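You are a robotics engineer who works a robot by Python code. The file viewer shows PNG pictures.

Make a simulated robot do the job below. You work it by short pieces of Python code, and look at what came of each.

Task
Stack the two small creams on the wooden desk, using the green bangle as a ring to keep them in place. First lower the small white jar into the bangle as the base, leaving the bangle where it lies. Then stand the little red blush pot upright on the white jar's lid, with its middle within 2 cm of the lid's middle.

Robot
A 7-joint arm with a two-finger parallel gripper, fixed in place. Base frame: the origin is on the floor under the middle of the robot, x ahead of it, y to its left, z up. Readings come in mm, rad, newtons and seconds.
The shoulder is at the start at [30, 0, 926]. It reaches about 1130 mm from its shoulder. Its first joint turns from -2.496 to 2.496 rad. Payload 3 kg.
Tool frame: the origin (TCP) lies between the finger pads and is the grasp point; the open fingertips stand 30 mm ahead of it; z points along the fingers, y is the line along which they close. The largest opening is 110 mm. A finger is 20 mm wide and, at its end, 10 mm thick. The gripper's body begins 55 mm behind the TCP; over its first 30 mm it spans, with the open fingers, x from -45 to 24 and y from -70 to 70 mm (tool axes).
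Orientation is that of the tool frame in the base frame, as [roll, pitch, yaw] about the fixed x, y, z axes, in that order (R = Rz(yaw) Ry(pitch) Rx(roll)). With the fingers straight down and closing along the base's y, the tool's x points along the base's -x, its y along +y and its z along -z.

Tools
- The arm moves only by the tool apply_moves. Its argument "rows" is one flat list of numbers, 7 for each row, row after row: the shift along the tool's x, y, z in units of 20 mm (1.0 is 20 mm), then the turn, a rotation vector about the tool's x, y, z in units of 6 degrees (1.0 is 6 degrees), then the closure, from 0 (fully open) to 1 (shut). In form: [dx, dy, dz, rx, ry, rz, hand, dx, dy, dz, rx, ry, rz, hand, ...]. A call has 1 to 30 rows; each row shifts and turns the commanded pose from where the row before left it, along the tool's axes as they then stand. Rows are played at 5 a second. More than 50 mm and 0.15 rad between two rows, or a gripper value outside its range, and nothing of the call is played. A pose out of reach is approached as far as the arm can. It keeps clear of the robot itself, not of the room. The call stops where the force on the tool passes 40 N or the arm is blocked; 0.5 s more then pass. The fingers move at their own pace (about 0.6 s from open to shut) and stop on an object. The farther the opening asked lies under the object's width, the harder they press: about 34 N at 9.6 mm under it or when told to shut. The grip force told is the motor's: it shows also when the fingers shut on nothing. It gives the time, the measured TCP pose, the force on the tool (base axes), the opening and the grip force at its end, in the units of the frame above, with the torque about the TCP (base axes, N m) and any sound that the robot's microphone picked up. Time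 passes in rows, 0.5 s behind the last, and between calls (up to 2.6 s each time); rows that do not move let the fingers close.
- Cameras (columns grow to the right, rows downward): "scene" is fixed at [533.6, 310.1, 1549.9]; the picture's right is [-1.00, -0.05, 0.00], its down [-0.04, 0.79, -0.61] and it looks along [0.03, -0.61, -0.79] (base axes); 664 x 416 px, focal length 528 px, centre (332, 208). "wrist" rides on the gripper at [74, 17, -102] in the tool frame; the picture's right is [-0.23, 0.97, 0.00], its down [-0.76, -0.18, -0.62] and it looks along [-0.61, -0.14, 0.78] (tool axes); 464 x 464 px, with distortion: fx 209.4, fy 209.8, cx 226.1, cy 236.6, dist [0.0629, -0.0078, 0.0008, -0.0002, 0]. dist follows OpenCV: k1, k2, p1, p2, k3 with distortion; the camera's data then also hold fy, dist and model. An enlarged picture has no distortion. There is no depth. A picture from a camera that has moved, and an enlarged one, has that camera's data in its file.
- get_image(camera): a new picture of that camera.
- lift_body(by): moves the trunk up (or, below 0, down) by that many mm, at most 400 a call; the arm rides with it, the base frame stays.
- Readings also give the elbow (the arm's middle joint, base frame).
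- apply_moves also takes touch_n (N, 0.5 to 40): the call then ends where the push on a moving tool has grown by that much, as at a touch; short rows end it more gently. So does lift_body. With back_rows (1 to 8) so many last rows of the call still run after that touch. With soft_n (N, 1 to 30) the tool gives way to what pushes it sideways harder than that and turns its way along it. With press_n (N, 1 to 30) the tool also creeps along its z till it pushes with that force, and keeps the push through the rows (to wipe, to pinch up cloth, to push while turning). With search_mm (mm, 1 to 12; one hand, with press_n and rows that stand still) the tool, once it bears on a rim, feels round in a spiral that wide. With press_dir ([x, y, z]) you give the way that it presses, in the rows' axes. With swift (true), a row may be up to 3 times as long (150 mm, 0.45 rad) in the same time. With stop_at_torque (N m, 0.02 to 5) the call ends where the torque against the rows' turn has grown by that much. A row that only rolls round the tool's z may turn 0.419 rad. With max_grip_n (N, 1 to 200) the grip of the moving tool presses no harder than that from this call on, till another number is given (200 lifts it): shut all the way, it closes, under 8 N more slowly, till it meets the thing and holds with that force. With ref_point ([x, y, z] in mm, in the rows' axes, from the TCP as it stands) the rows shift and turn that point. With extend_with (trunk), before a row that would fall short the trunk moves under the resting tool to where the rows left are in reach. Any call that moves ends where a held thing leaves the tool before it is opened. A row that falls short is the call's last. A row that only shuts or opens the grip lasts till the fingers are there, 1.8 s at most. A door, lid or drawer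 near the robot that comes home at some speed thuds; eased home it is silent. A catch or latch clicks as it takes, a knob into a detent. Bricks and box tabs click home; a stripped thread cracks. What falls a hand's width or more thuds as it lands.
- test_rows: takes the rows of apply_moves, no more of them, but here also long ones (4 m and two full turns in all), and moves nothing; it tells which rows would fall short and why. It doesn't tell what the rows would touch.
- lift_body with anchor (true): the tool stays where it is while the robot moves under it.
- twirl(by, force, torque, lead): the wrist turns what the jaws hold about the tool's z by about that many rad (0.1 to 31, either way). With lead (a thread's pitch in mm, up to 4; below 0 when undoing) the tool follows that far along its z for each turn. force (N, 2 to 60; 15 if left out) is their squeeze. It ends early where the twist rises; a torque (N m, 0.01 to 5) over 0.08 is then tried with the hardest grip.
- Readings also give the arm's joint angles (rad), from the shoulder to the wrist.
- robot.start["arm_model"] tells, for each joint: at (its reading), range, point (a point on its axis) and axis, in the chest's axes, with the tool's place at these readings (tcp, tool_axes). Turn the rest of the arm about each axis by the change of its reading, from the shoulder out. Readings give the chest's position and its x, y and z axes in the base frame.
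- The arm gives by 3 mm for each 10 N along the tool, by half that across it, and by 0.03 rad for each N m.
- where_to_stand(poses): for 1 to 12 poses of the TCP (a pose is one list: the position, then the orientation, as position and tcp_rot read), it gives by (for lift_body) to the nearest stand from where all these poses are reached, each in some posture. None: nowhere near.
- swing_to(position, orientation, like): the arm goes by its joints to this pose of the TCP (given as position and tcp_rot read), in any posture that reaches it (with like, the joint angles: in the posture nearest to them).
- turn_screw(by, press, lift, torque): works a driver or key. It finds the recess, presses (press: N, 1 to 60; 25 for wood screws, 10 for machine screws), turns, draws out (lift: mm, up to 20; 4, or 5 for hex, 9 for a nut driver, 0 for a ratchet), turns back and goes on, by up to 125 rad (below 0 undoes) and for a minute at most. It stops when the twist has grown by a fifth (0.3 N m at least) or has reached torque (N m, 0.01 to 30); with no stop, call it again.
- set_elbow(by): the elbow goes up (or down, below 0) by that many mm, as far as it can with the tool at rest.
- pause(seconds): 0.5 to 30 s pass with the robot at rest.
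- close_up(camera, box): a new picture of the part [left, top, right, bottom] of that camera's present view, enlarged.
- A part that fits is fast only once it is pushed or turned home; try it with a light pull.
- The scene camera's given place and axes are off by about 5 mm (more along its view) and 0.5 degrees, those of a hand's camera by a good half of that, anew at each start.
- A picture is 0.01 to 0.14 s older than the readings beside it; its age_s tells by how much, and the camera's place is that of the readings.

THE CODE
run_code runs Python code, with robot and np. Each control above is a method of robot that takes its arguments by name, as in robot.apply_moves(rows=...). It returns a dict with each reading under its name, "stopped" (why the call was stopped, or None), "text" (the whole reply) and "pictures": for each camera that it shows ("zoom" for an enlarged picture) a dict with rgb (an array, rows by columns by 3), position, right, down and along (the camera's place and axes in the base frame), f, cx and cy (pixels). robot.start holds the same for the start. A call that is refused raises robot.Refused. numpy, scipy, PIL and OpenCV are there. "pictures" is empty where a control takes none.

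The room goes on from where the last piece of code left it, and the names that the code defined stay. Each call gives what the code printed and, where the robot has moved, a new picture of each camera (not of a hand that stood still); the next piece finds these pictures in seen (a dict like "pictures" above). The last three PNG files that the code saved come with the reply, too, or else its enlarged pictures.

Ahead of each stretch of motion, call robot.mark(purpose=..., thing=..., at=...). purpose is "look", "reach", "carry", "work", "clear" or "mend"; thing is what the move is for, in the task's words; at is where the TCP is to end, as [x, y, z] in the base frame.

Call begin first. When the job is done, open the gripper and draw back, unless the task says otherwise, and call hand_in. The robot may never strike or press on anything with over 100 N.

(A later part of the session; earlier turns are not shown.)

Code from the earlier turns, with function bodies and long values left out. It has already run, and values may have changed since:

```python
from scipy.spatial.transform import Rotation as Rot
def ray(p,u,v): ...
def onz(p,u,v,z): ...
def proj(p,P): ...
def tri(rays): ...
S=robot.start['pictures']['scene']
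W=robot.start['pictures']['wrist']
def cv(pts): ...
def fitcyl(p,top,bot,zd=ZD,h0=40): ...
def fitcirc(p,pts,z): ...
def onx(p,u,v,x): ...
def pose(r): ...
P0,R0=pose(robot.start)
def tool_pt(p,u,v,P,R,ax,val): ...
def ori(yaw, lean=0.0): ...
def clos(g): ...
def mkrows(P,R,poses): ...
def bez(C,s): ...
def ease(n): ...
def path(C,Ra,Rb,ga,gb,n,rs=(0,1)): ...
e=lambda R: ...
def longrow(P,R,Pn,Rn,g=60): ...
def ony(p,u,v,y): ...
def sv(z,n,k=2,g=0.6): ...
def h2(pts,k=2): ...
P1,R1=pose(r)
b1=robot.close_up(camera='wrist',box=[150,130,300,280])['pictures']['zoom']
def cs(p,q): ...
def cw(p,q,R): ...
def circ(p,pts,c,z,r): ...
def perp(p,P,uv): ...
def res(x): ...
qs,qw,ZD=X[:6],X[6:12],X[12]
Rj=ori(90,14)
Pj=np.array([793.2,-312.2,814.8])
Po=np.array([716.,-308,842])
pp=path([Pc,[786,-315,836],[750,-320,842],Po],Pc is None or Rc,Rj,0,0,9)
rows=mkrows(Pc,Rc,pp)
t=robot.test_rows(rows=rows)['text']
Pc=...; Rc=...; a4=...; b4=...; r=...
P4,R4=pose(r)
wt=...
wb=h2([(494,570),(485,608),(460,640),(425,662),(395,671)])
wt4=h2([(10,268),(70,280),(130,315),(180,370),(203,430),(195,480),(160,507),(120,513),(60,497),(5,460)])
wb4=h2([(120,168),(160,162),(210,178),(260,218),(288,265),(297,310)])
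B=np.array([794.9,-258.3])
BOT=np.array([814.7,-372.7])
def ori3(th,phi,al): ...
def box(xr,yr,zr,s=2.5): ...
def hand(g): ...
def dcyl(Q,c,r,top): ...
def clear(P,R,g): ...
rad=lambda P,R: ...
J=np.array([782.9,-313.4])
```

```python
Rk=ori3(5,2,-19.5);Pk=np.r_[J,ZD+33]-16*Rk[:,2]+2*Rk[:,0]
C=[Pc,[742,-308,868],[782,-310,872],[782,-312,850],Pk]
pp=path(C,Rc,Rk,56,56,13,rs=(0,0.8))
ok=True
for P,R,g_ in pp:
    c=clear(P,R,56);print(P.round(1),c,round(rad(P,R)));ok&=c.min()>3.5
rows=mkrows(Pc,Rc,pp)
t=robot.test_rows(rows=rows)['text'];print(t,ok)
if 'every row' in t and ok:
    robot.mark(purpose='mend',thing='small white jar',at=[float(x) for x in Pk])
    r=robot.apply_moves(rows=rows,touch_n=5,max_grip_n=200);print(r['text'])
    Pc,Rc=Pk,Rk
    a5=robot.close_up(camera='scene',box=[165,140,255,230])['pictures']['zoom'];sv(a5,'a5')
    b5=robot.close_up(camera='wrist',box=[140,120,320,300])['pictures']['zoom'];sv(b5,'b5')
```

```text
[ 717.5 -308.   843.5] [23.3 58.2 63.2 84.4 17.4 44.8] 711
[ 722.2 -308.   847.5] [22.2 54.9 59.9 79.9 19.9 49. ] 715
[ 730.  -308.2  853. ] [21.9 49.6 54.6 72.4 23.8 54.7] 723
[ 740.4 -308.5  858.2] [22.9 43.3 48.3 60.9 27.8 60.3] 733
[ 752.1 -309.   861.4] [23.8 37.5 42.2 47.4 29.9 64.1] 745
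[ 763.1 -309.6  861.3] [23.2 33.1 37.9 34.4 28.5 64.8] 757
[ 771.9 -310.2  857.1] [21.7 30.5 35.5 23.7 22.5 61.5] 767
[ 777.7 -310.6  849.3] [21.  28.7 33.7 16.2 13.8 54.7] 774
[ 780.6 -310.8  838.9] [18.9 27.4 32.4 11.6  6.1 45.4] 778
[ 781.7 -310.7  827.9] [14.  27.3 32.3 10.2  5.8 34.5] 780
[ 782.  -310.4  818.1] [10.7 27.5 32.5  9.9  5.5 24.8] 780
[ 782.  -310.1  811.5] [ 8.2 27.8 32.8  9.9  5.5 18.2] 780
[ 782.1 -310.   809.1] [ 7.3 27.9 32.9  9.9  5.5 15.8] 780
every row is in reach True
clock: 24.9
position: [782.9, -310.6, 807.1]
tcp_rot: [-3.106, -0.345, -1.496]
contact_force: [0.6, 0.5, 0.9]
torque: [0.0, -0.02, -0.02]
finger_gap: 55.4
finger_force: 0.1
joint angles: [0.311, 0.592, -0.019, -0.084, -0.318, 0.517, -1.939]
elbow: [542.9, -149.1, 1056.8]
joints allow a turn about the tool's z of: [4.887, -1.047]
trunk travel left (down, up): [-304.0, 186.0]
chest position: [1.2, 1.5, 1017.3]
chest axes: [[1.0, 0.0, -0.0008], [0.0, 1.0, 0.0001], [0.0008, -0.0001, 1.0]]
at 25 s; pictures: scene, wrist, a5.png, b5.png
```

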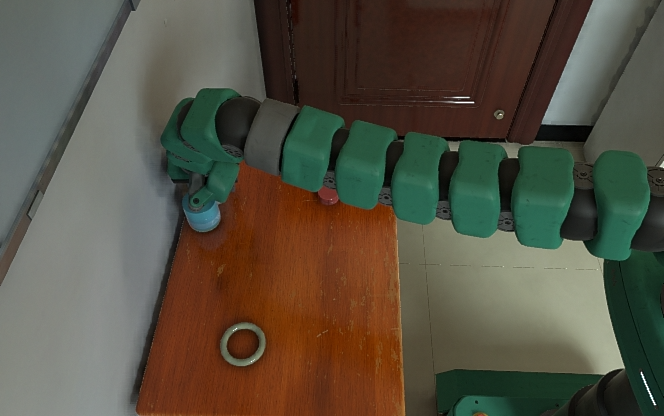

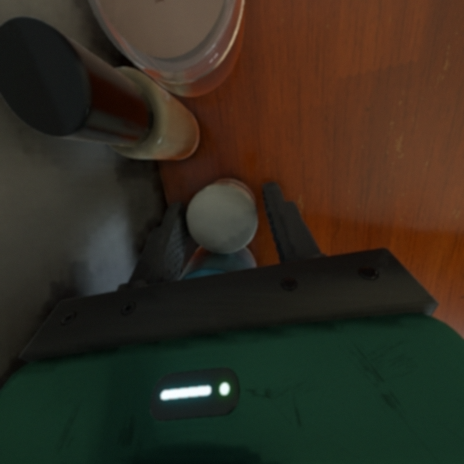

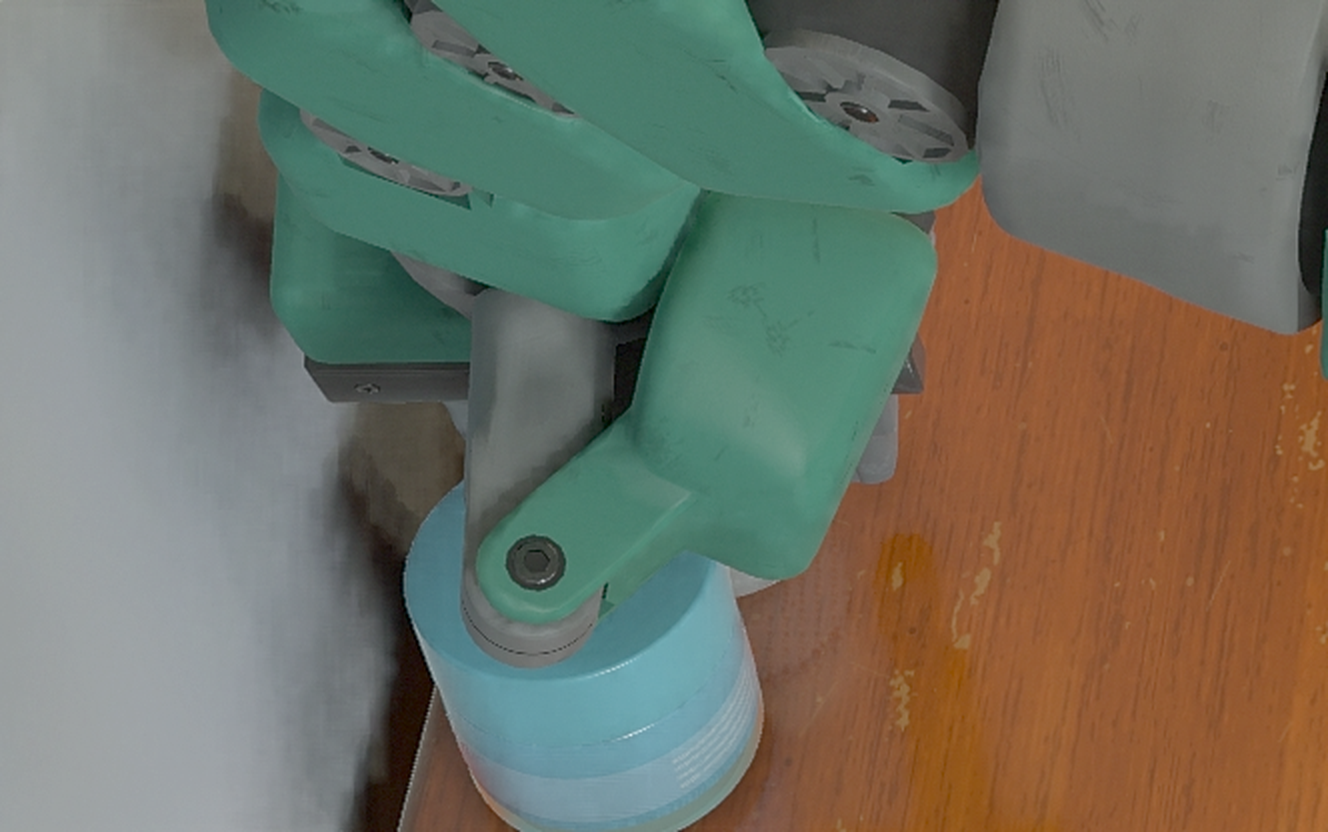

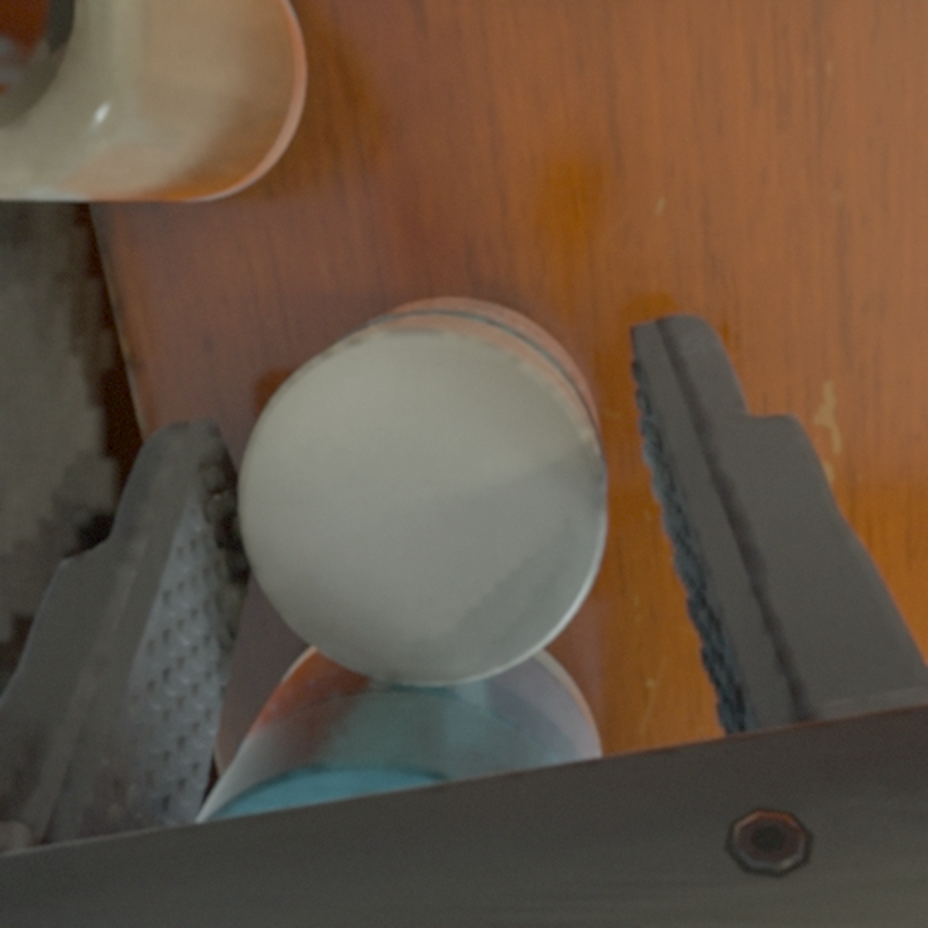

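```python
P5,R5=pose(r)
wt5=h2([(239,500),(255,425),(310,362),(420,329),(510,355),(580,420),(607,500),(585,595),(520,662),(430,688),(340,666),(268,597)])
print(fitcirc(cw(b5,qw,R5),wt5,ZD+44))
robot.mark(purpose='mend',thing='small white jar',at=[float(x) for x in Pk])
r=robot.apply_moves(rows=[0,0,0,0,0,0,clos(34)]);print(r['text'])
b6=robot.close_up(camera='wrist',box=[140,120,320,300])['pictures']['zoom'];sv(b6,'b6')
```

```text
(array([ 783.3, -313.6,   22. ]), np.float64(0.17))
clock: 25.4
position: [782.5, -310.6, 807.5]
tcp_rot: [-3.106, -0.344, -1.498]
contact_force: [-0.1, 0.3, -0.5]
mean force: [-0.06, 0.14, 0.02]
torque: [0.02, 0.04, 0.04]
finger_gap: 43.8
finger_force: 34.0
joint angles: [0.311, 0.588, -0.019, -0.08, -0.318, 0.515, -1.937]
elbow: [541.8, -147.1, 1057.8]
joints allow a turn about the tool's z of: [4.887, -1.047]
trunk travel left (down, up): [-312.0, 178.0]
chest position: [1.3, 1.6, 1017.3]
chest axes: [[1.0, 0.0, -0.0008], [0.0, 1.0, 0.0], [0.0008, 0.0, 1.0]]
at 25 s; pictures: scene, wrist, b6.png
```

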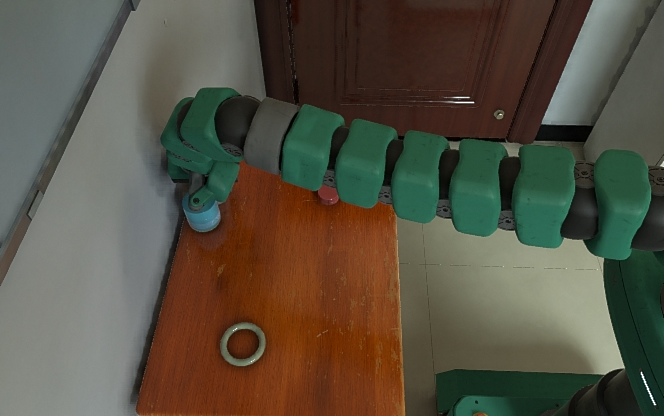

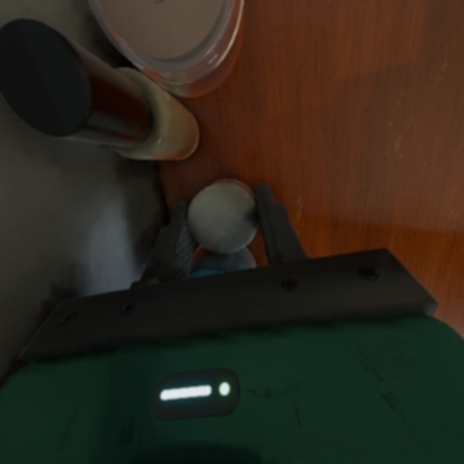

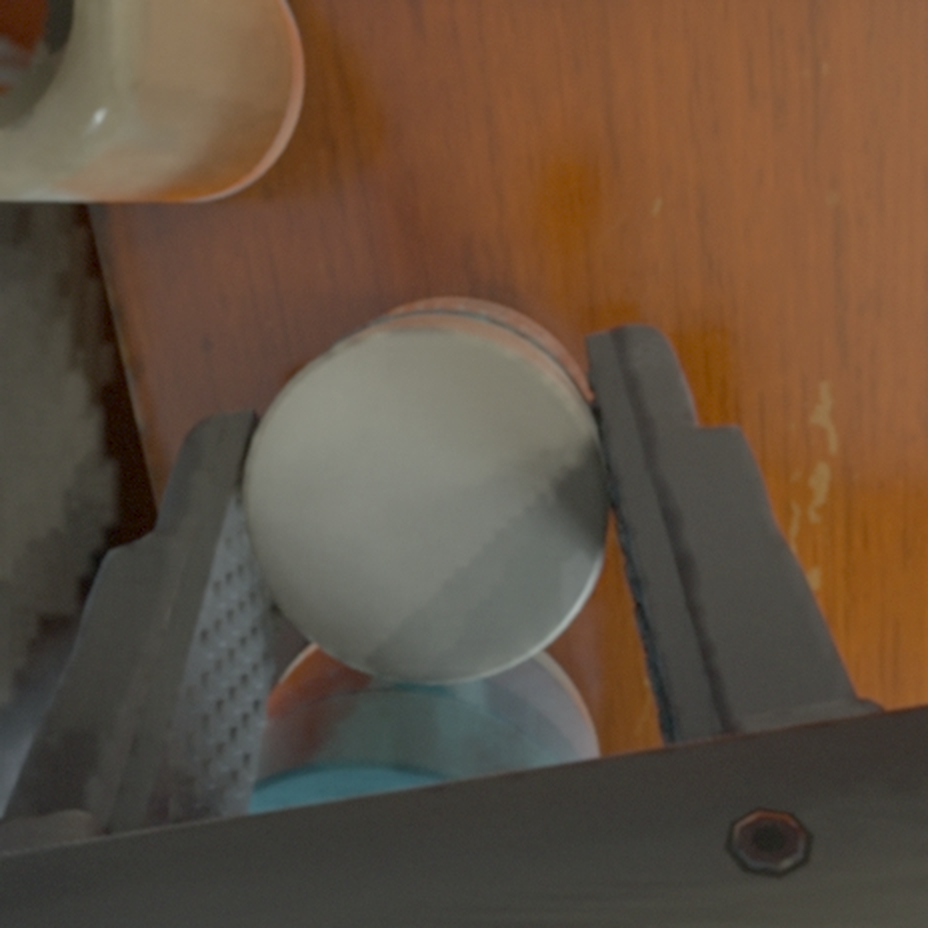

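```python
P6,R6=pose(r)
jb=R6.T@(np.array([782.9,-313.7,ZD])-P6)   # jar's bottom centre in the tool frame
BG=np.array([688.5,-16.2])
Rb=ori3(25,1,-19.7);Ph=np.r_[BG,ZD+19]-Rb@jb
C=[Pc,Pc+[-8,-8,45],[685,-335,862],[686,-130,868],Ph+[0,-4,35],Ph]
pp=path(C,Rc,Rb,34,34,18,rs=(0.2,0.9))
ok=True
for P,R,g_ in pp:
    c=clear(P,R,44);jj=P+R@jb;d=np.hypot(*(jj[:2]-B))-51.5
    print(P.round(1),c[:4],round(d,1),round(rad(P,R)));ok&=c[:4].min()>3.5 and d>3
rows=mkrows(Pc,Rc,pp)
t=robot.test_rows(rows=rows)['text'];print(t,ok)
if 'every row' in t and ok:
    robot.mark(purpose='carry',thing='small white jar',at=[float(x) for x in Ph])
    r=robot.apply_moves(rows=rows);print(r['text'])
    Pc,Rc=Ph,Rb
    a7=robot.close_up(camera='scene',box=[188,295,298,395])['pictures']['zoom'];sv(a7,'a7')
    b7=robot.close_up(camera='wrist',box=[140,120,320,300])['pictures']['zoom'];sv(b7,'b7')
```

```text
[ 781.7 -310.3  810.8] [ 6.9 27.6 32.6 10.3] 4.9 779
[ 780.2 -311.2  815.6] [ 9.2 26.8 31.8 11.8] 6.1 778
[ 776.2 -312.4  822.7] [12.2 25.9 30.9 15.7] 8.4 775
[ 768.8 -312.7  830.9] [15.1 27.  32.  23.2] 11.3 768
[ 757.5 -309.5  839.3] [15.9 34.  39.  34.4] 14.0 756
[ 743.4 -299.4  846.8] [12.2 50.3 55.3 48.5] 15.9 738
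[ 728.2 -279.3  853. ] [10.  76.2 81.2 63.7] 18.9 716
[ 714.1 -248.2  857.4] [ 22.  111.1 116.1  77.9] 29.1 691
[ 702.8 -207.8  859.8] [ 43.1 153.2 158.2  89.4] 51.7 668
[ 695.  -162.3  860.2] [ 79.8 199.2 195.5  97.5] 84.6 650
[ 690.5 -117.4  858.5] [120.6 242.4 230.3 102.4] 121.0 638
[688.4 -78.6 854.8] [157.4 271.3 261.7 105. ] 154.4 632
[687.7 -49.1 849.5] [185.6 293.3 285.5 106.2] 180.5 629
[687.6 -29.8 843.3] [204.2 306.2 299.8 106.7] 197.8 628
[687.7 -19.3 837. ] [213.6 312.3 306.9 106.8] 207.4 628
[687.7 -14.7 831.5] [213.8 314.2 309.4 106.8] 211.5 629
[687.7 -13.3 827.8] [212.6 314.1 309.7 106.7] 212.8 629
[687.7 -13.1 826.5] [212.  313.9 309.6 106.7] 212.9 629
every row is in reach True
clock: 29.2
position: [687.1, -12.8, 827.7]
tcp_rot: [-3.128, -0.342, -1.143]
contact_force: [-0.2, -0.6, -1.1]
torque: [0.02, 0.0, -0.02]
finger_gap: 43.8
finger_force: 34.0
joint angles: [0.072, 0.346, -0.166, 0.312, -0.237, 0.253, -1.613]
elbow: [485.5, 57.7, 1224.7]
joints allow a turn about the tool's z of: [4.538, -1.396]
trunk travel left (down, up): [-312.0, 178.0]
chest position: [1.3, 1.6, 1017.3]
chest axes: [[1.0, 0.0, -0.0009], [0.0, 1.0, 0.0], [0.0009, 0.0, 1.0]]
at 29 s; pictures: scene, wrist, a7.png, b7.png
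```

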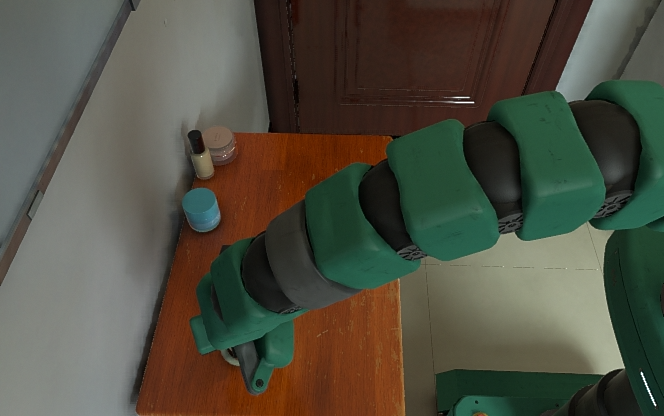

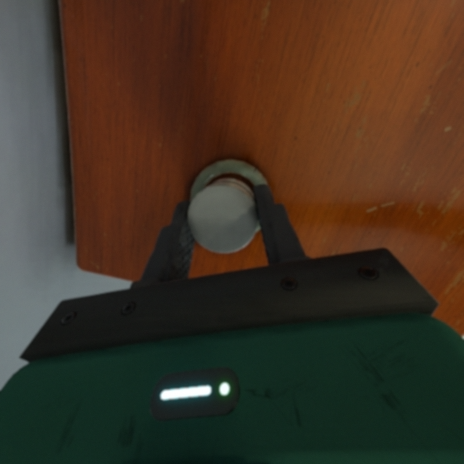

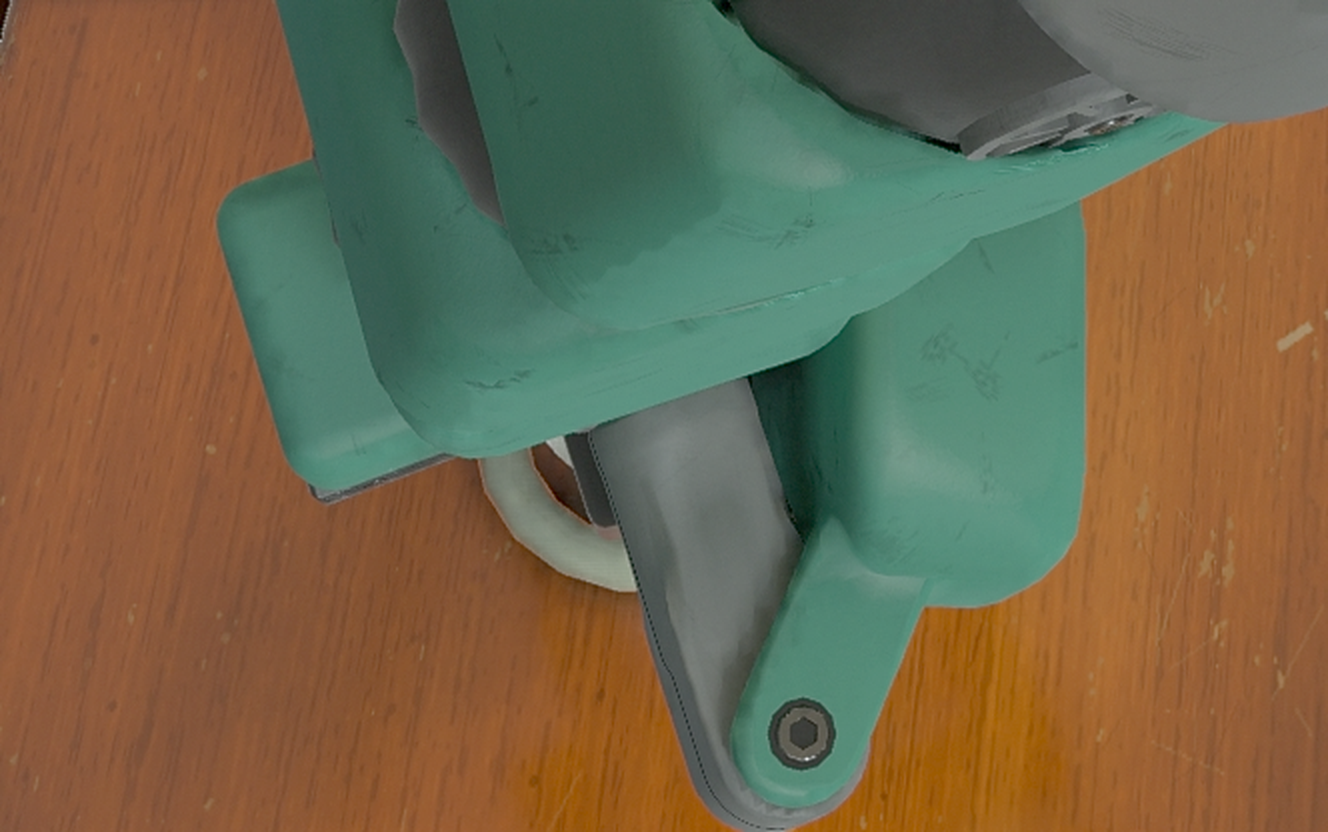

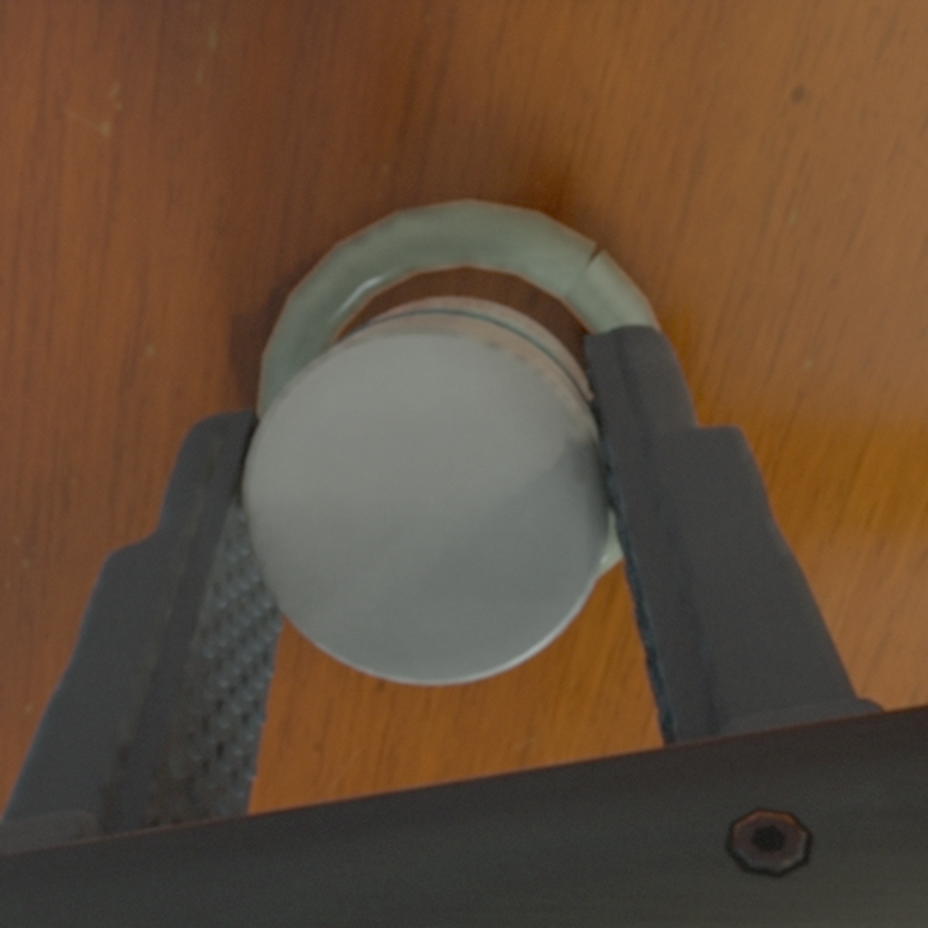

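```python
P7,R7=pose(r);p=cw(b7,qw,R7)
bo7=h2([(258,412),(262,360),(287,297),(335,246),(398,211),(469,199),(540,211),(600,246),(645,298),(620,560),(599,577)])
bi7=h2([(340,337),(378,293),(420,272),(465,266),(515,275),(565,302),(587,330)])
print(fitcirc(p,bo7,ZD+5),fitcirc(p,bi7,ZD+5))
jj=P7+R7@jb;print('jar bottom',jj)
print(fitcirc(p,h2([(243,495),(260,420),(312,362),(420,332),(510,358),(580,420),(608,520),(585,600),(520,664),(435,686),(340,662),(272,597)]),jj[2]+44))
print('bottom arc',np.round(circ(p,h2([(395,308),(450,296),(500,305),(545,330),(580,370)]),jj[:2],jj[2]+1,21.8),1))
```

```text
(array([688.5, -18.2,  35.3]), np.float64(0.24)) (array([688.7, -18.9,  24.6]), np.float64(0.23))
jar bottom [687.604 -15.894 780.604]
(array([689.3, -18.1,  21.3]), np.float64(0.38))
bottom arc [2.7 2.5 2.  1.4 0.7]
at 29 s; pictures: none, as the robot has not moved
```

```python
def camR(p): return np.array([p['right'],p['down'],p['along']]).T
cT=R0.T@(W['position']-P0);cR=R0.T@camR(W)
def toolfrom(p):
    R=Rot.from_matrix(camR(p)@np.linalg.inv(cR)).as_matrix();return p['position']-R@cT,R
for n,p_,P in(('b1',b1,P1),('b5',b5,P5),('b6',b6,P6),('b7',b7,P7),('seen',seen['wrist'],P7)):
    Pq,Rq=toolfrom(p_);print(n,Pq.round(1),P,np.round(e(Rq),3),p_['position'],p_['age_s'])
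q=robot.close_up(camera='wrist',box=[140,120,320,300]);print(q['text'])
b8=q['pictures']['zoom'];sv(b8,'b8');print(toolfrom(b8)[0],b8['position'],Pc)
```

```text
b1 [ 771.2 -317.4  858.5] [ 769.6 -316.   858.1] [-2.882  0.005 -1.57 ] [ 728.2 -390.3  952.4] 0.033
b5 [ 783.7 -310.4  810. ] [ 782.9 -310.6  807.1] [-3.106 -0.342 -1.5  ] [ 765.1 -346.   929.8] 0.043
b6 [ 783.3 -310.3  810.4] [ 782.5 -310.6  807.5] [-3.108 -0.341 -1.5  ] [ 764.9 -346.   930.3] 0.028
b7 [689.1 -14.  827.2] [687.1 -12.8 827.7] [-3.128 -0.338 -1.144] [686.3 -53.2 947.3] 0.044
seen [689.1 -14.  827.2] [687.1 -12.8 827.7] [-3.128 -0.338 -1.144] [686.3 -53.2 947.3] 0.044
2.61 times; it has an f, cx and cy of its own
[689.148 -13.96  827.177] [686.3 -53.2 947.3] [687.75  -13.124 826.497]
at 29 s; pictures: b8.png
```

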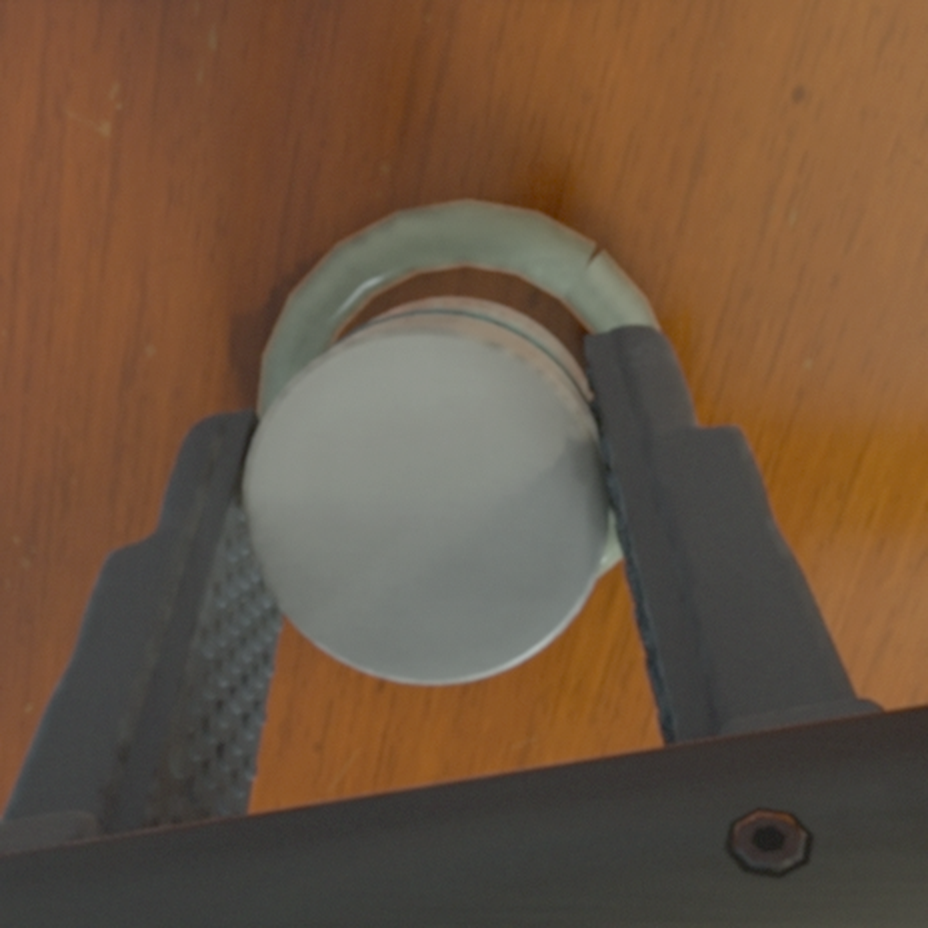

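```python
steps=[5,10,14,16.5,18,19,20,21,22,23,24]
pp=[(Pc+[-0.4*min(1,d/10),0.4*min(1,d/10),-d],Rc,34) for d in steps]
robot.mark(purpose='carry',thing='small white jar',at=[float(x) for x in Pc+[-0.4,0.4,-19.5]])
r=robot.apply_moves(rows=mkrows(Pc,Rc,pp),touch_n=3);print(r['text'],r['stopped'])
b9=robot.close_up(camera='wrist',box=[140,120,320,300])['pictures']['zoom'];sv(b9,'b9')
```

```text
clock: 31.1
position: [687.9, -13.1, 810.1]
tcp_rot: [-3.128, -0.342, -1.143]
contact_force: [0.1, 0.0, -0.6]
torque: [0.03, -0.01, 0.01]
finger_gap: 43.7
finger_force: 34.4
joint angles: [0.082, 0.356, -0.175, 0.312, -0.248, 0.244, -1.59]
elbow: [490.8, 55.4, 1213.5]
joints allow a turn about the tool's z of: [4.538, -1.396]
trunk travel left (down, up): [-312.0, 178.0]
chest position: [1.2, 1.6, 1017.3]
chest axes: [[1.0, 0.0, -0.0008], [0.0, 1.0, 0.0], [0.0008, 0.0, 1.0]]
stopped in row 7: the force on the tool changed by as much as was asked; the commanded pose now lies on the row's line, as far along as the tool got stopped in row 7: the force on the tool changed by as much as was asked; the commanded pose now lies on the row's line, as far along as the tool got
at 31 s; pictures: scene, wrist, b9.png
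```

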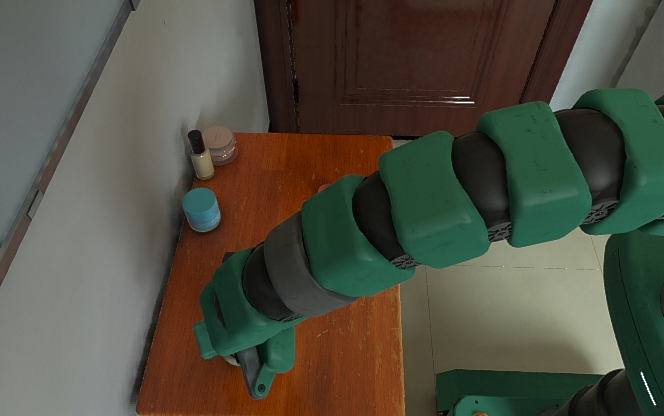

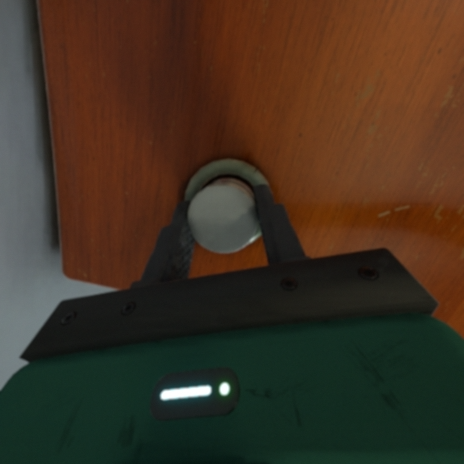

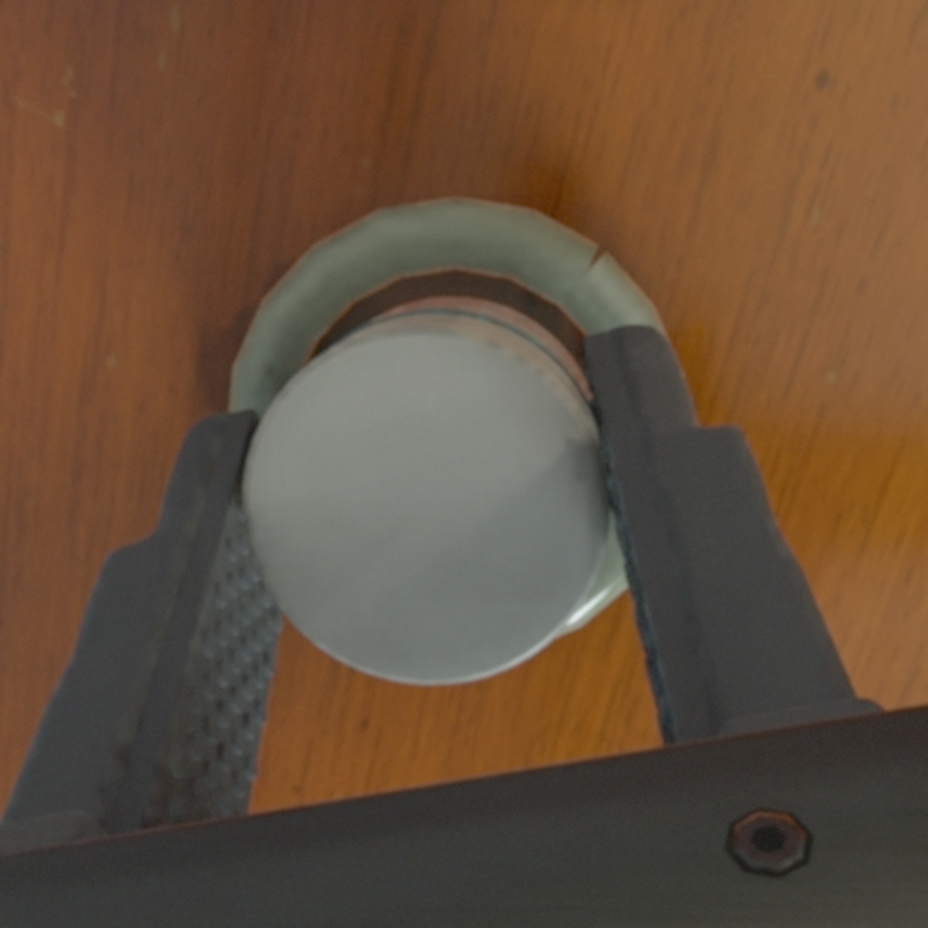

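```python
Pc=Ph+[-0.4,0.4,-17.3]
Pr=np.array([567.4,-320.3,828]);Rr=ori(90)
C=[Pc,Pc+[-3,6,60],Pc+[-6,8,85],[600,-190,885],Pr+[0,4,45],Pr]
pp=path(C,Rc,Rr,60,60,18,rs=(0.2,0.9))
ok=True
for P,R,g_ in pp:
    Q=P+hand(60)@R.T;d=dcyl(Q,BG,22,ZD+45);print(P.round(1),round(d,1));ok&=d>6
rows=mkrows(Pc,Rc,pp)
t=robot.test_rows(rows=rows)['text'];print(t,ok)
if 'every row' in t and ok:
    robot.mark(purpose='clear',thing='small white jar',at=[float(x) for x in Pc])
    r=robot.apply_moves(rows=[0,0,0,0,0,0,clos(60)]);print(r['finger_gap'],r['stopped'])
    if r['finger_gap']>55:
        robot.mark(purpose='reach',thing='little red blush pot',at=[float(x) for x in Pr])
        r=robot.apply_moves(rows=rows);print(r['text'])
        Pc,Rc=Pr,Rr
        c10=robot.close_up(camera='scene',box=[198,295,288,375])['pictures']['zoom'];sv(c10,'c10')
        a10=robot.close_up(camera='scene',box=[285,140,375,220])['pictures']['zoom'];sv(a10,'a10')
        b10=robot.close_up(camera='wrist',box=[140,100,320,280])['pictures']['zoom'];sv(b10,'b10')
```

```text
[687.2 -12.5 811.5] 7.1
[686.9 -11.9 817.9] 7.1
[686.1 -11.4 827.7] 7.6
[684.5 -12.3 839.5] 7.6
[681.2 -17.  851.8] 15.4
[675.  -28.6 863. ] 26.6
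[665.2 -49.6 871.7] 35.5
[651.6 -81.2 877.3] 50.3
[ 635.2 -121.7  879.4] 83.2
[ 617.8 -167.2  878.1] 126.9
[ 601.4 -212.3  873.8] 172.2
[ 587.8 -251.7  867.2] 212.6
[ 578.1 -282.1  859.1] 243.9
[ 572.  -302.4  850.2] 264.8
[ 568.9 -313.7  841.7] 274.4
[ 567.7 -318.6  834.5] 276.9
[ 567.4 -320.1  829.7] 276.9
[ 567.4 -320.3  828. ] 276.7
every row is in reach True
59.9 None
clock: 35.8
position: [565.9, -320.9, 827.1]
tcp_rot: [3.137, 0.003, -1.569]
contact_force: [0.2, -0.7, 0.5]
torque: [-0.03, 0.02, 0.0]
finger_gap: 59.9
finger_force: 0.1
joint angles: [0.284, 0.339, 0.225, 0.297, -0.293, 0.307, -2.063]
elbow: [417.4, -242.5, 1236.2]
joints allow a turn about the tool's z of: [5.061, -0.873]
trunk travel left (down, up): [-312.0, 178.0]
chest position: [1.1, 1.5, 1017.3]
chest axes: [[1.0, 0.0, -0.0007], [0.0, 1.0, 0.0001], [0.0007, -0.0001, 1.0]]
at 36 s; pictures: scene, wrist, c10.png, a10.png, b10.png
```

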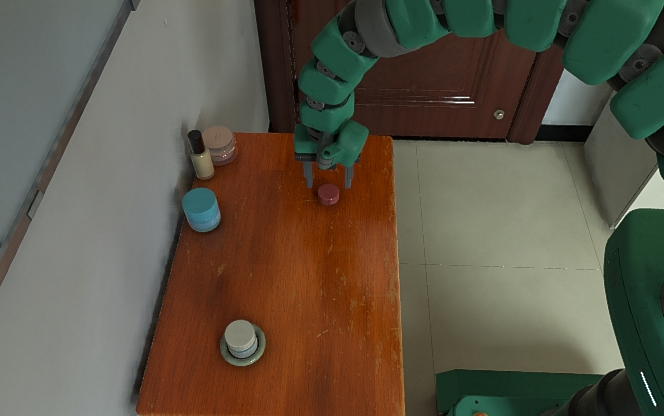

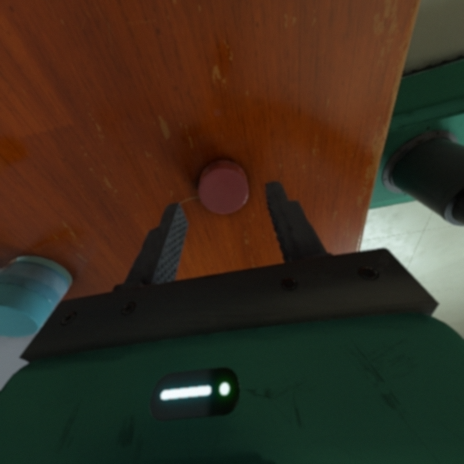

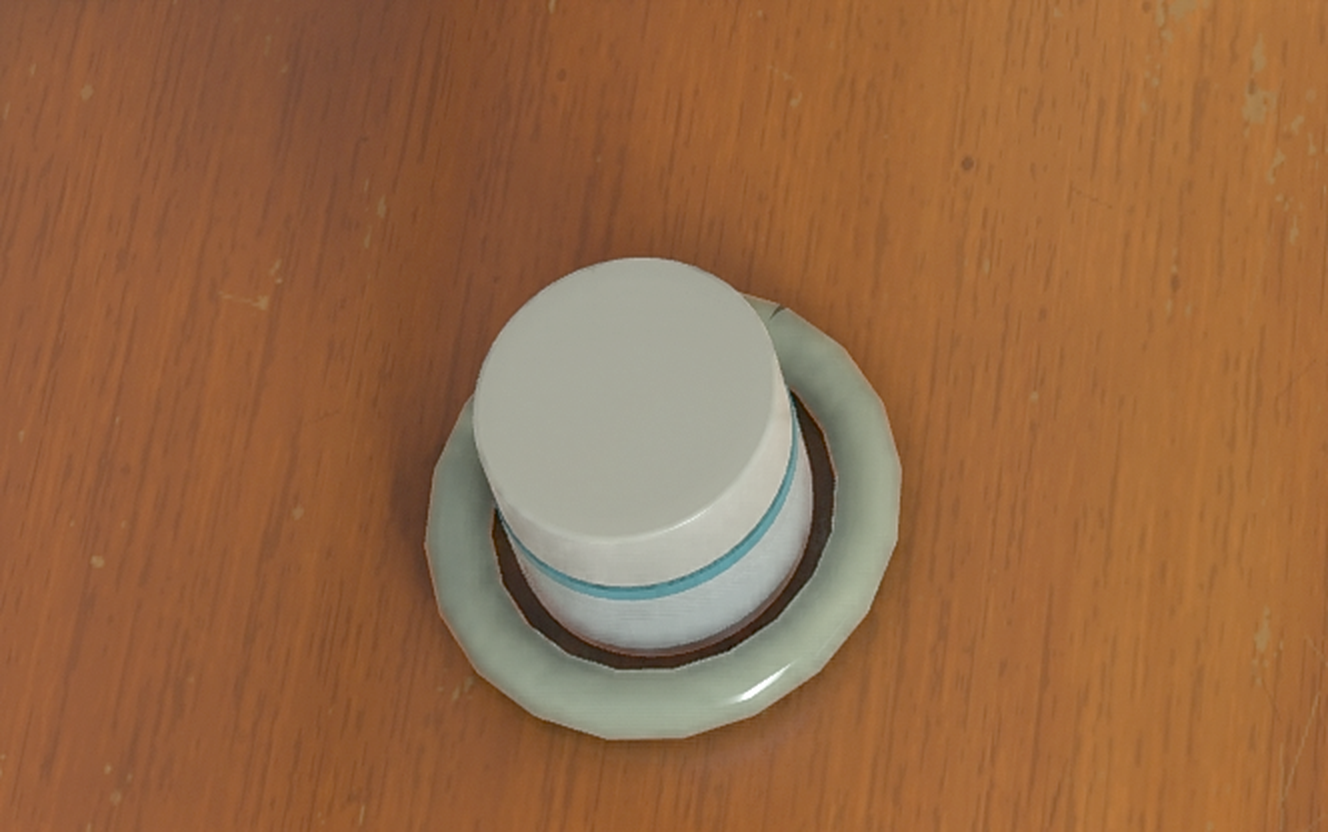

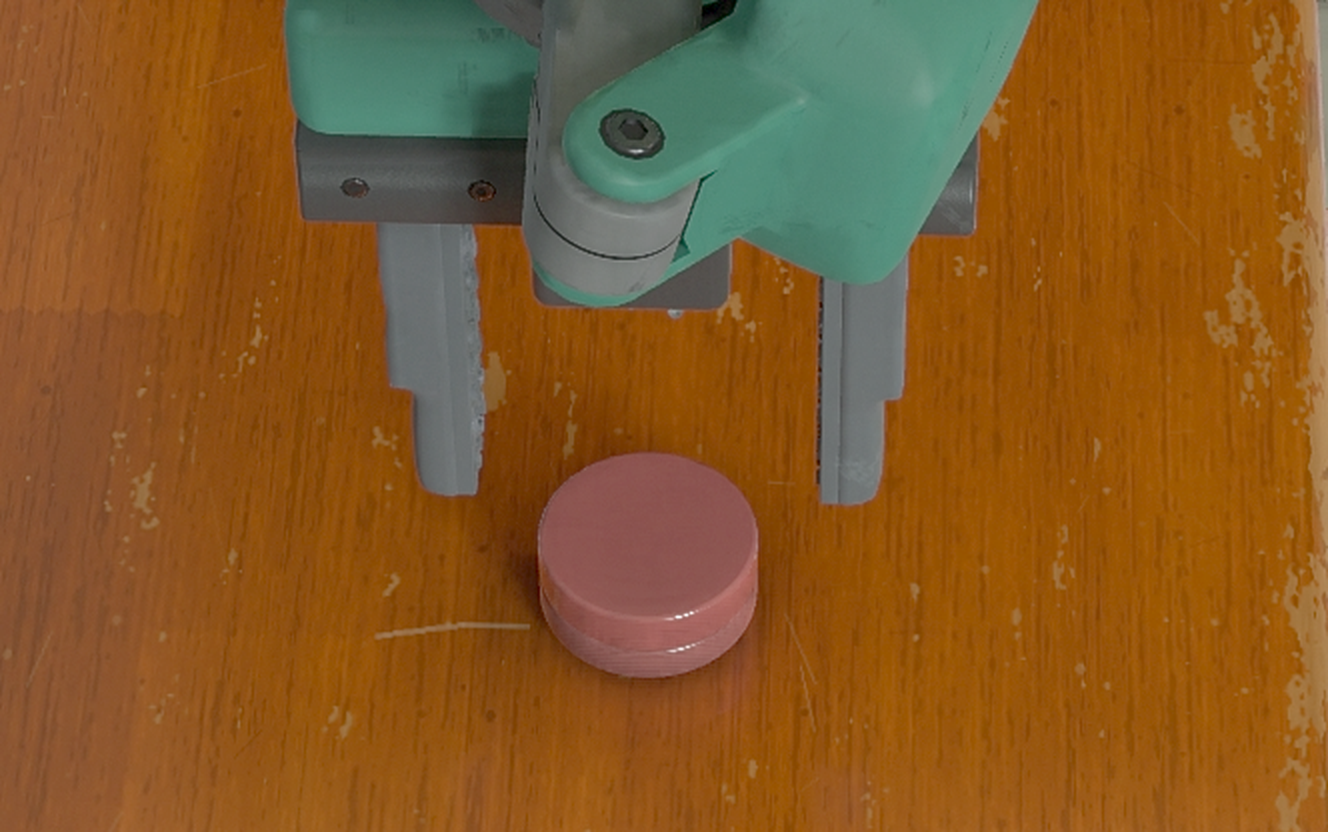

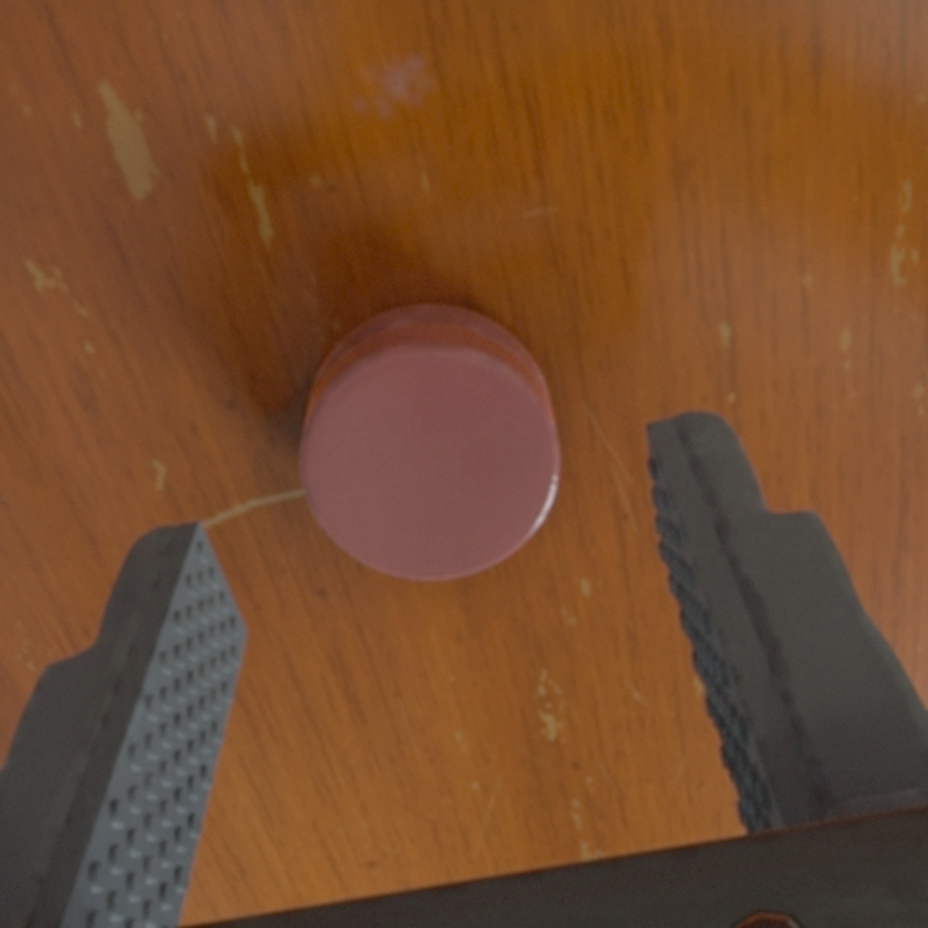

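```python
P10,R10=pose(r);p=cw(b10,qw,R10)
rt=h2([(300,465),(318,405),(365,360),(430,344),(490,356),(538,400),(559,460),(545,520),(500,562),(432,580),(365,565),(320,522)])
rb=h2([(345,337),(385,311),(430,303),(480,314),(520,343)])
print('pot W',fitcyl(p,rt,rb,ZD+1,17),'tool by cam',toolfrom(b10)[0])
print('tri mark',tri([ray(cs(a10,qs),*h2([(391,585)])[0]),ray(p,*h2([(160,475)])[0])]),tri([ray(cs(a10,qs),*h2([(753,768)])[0]),ray(p,*h2([(586,587)])[0])]))
print('tips by scene',[ony(cs(a10,qs),*uv,-310.5).round(1) for uv in h2([(476,495),(821,504)])])
lt=h2([(474,415),(495,340),(555,281),(645,257),(725,282),(770,340),(772,410),(735,485),(680,525),(615,538),(545,520),(495,478)])
lb=h2([(545,610),(595,645),(655,657),(720,638),(780,590),(808,530)])
LJ=fitcyl(cs(c10,qs),lt,lb,ZD+1);print('lid',LJ)
```

```text
pot W (array([ 567.5, -319.1,   19.8,   16.9]), np.float64(0.24)) tool by cam [ 568.692 -322.015  830.045]
tri mark (array([ 615.029, -320.365,  760.237]), [np.float64(0.05352377407403919), np.float64(0.053523774074156975)]) (array([ 547.049, -280.505,  760.26 ]), [np.float64(0.18677238549563965), np.float64(0.18677238549546482)])
tips by scene [array([ 597.5, -310.5,  798.8]), array([ 536. , -310.5,  799.1])]
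lid (array([688.8, -16.4,  21.8,  43.4]), np.float64(0.52))
at 36 s; pictures: none, as the robot has not moved
```

```python
Pp=np.array([567.7,-319.3,793.6])
pp=path([Pc,Pp],Pc is None or Rc,Rr,60,54,6)
robot.mark(purpose='reach',thing='little red blush pot',at=[float(x) for x in Pp])
r=robot.apply_moves(rows=mkrows(Pc,Rc,pp),touch_n=5);print(r['position'],r['stopped'],r['contact_force'])
if r['stopped'] is None:
    Pc=Pp
    r=robot.apply_moves(rows=[0,0,0,0,0,0,clos(32)]);print(r['text'])
a11=robot.close_up(camera='scene',box=[285,150,375,230])['pictures']['zoom'];sv(a11,'a11')
b11=robot.close_up(camera='wrist',box=[140,100,320,280])['pictures']['zoom'];sv(b11,'b11')
```

```text
[569.2, -319.1, 794.1] None [-0.4, -0.2, 0.0]
clock: 38.3
position: [568.7, -319.3, 793.7]
tcp_rot: [3.14, 0.004, -1.569]
contact_force: [-1.6, -0.2, 0.4]
mean force: [-0.18, -0.22, -0.23]
torque: [0.0, -0.01, 0.01]
finger_gap: 39.2
finger_force: 25.0
joint angles: [0.276, 0.36, 0.232, 0.297, -0.279, 0.286, -2.075]
elbow: [426.9, -243.1, 1207.4]
joints allow a turn about the tool's z of: [5.061, -0.873]
trunk travel left (down, up): [-312.0, 178.0]
chest position: [1.1, 1.5, 1017.3]
chest axes: [[1.0, 0.0, -0.0007], [0.0, 1.0, 0.0001], [0.0007, -0.0001, 1.0]]
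at 38 s; pictures: scene, wrist, a11.png, b11.png
```

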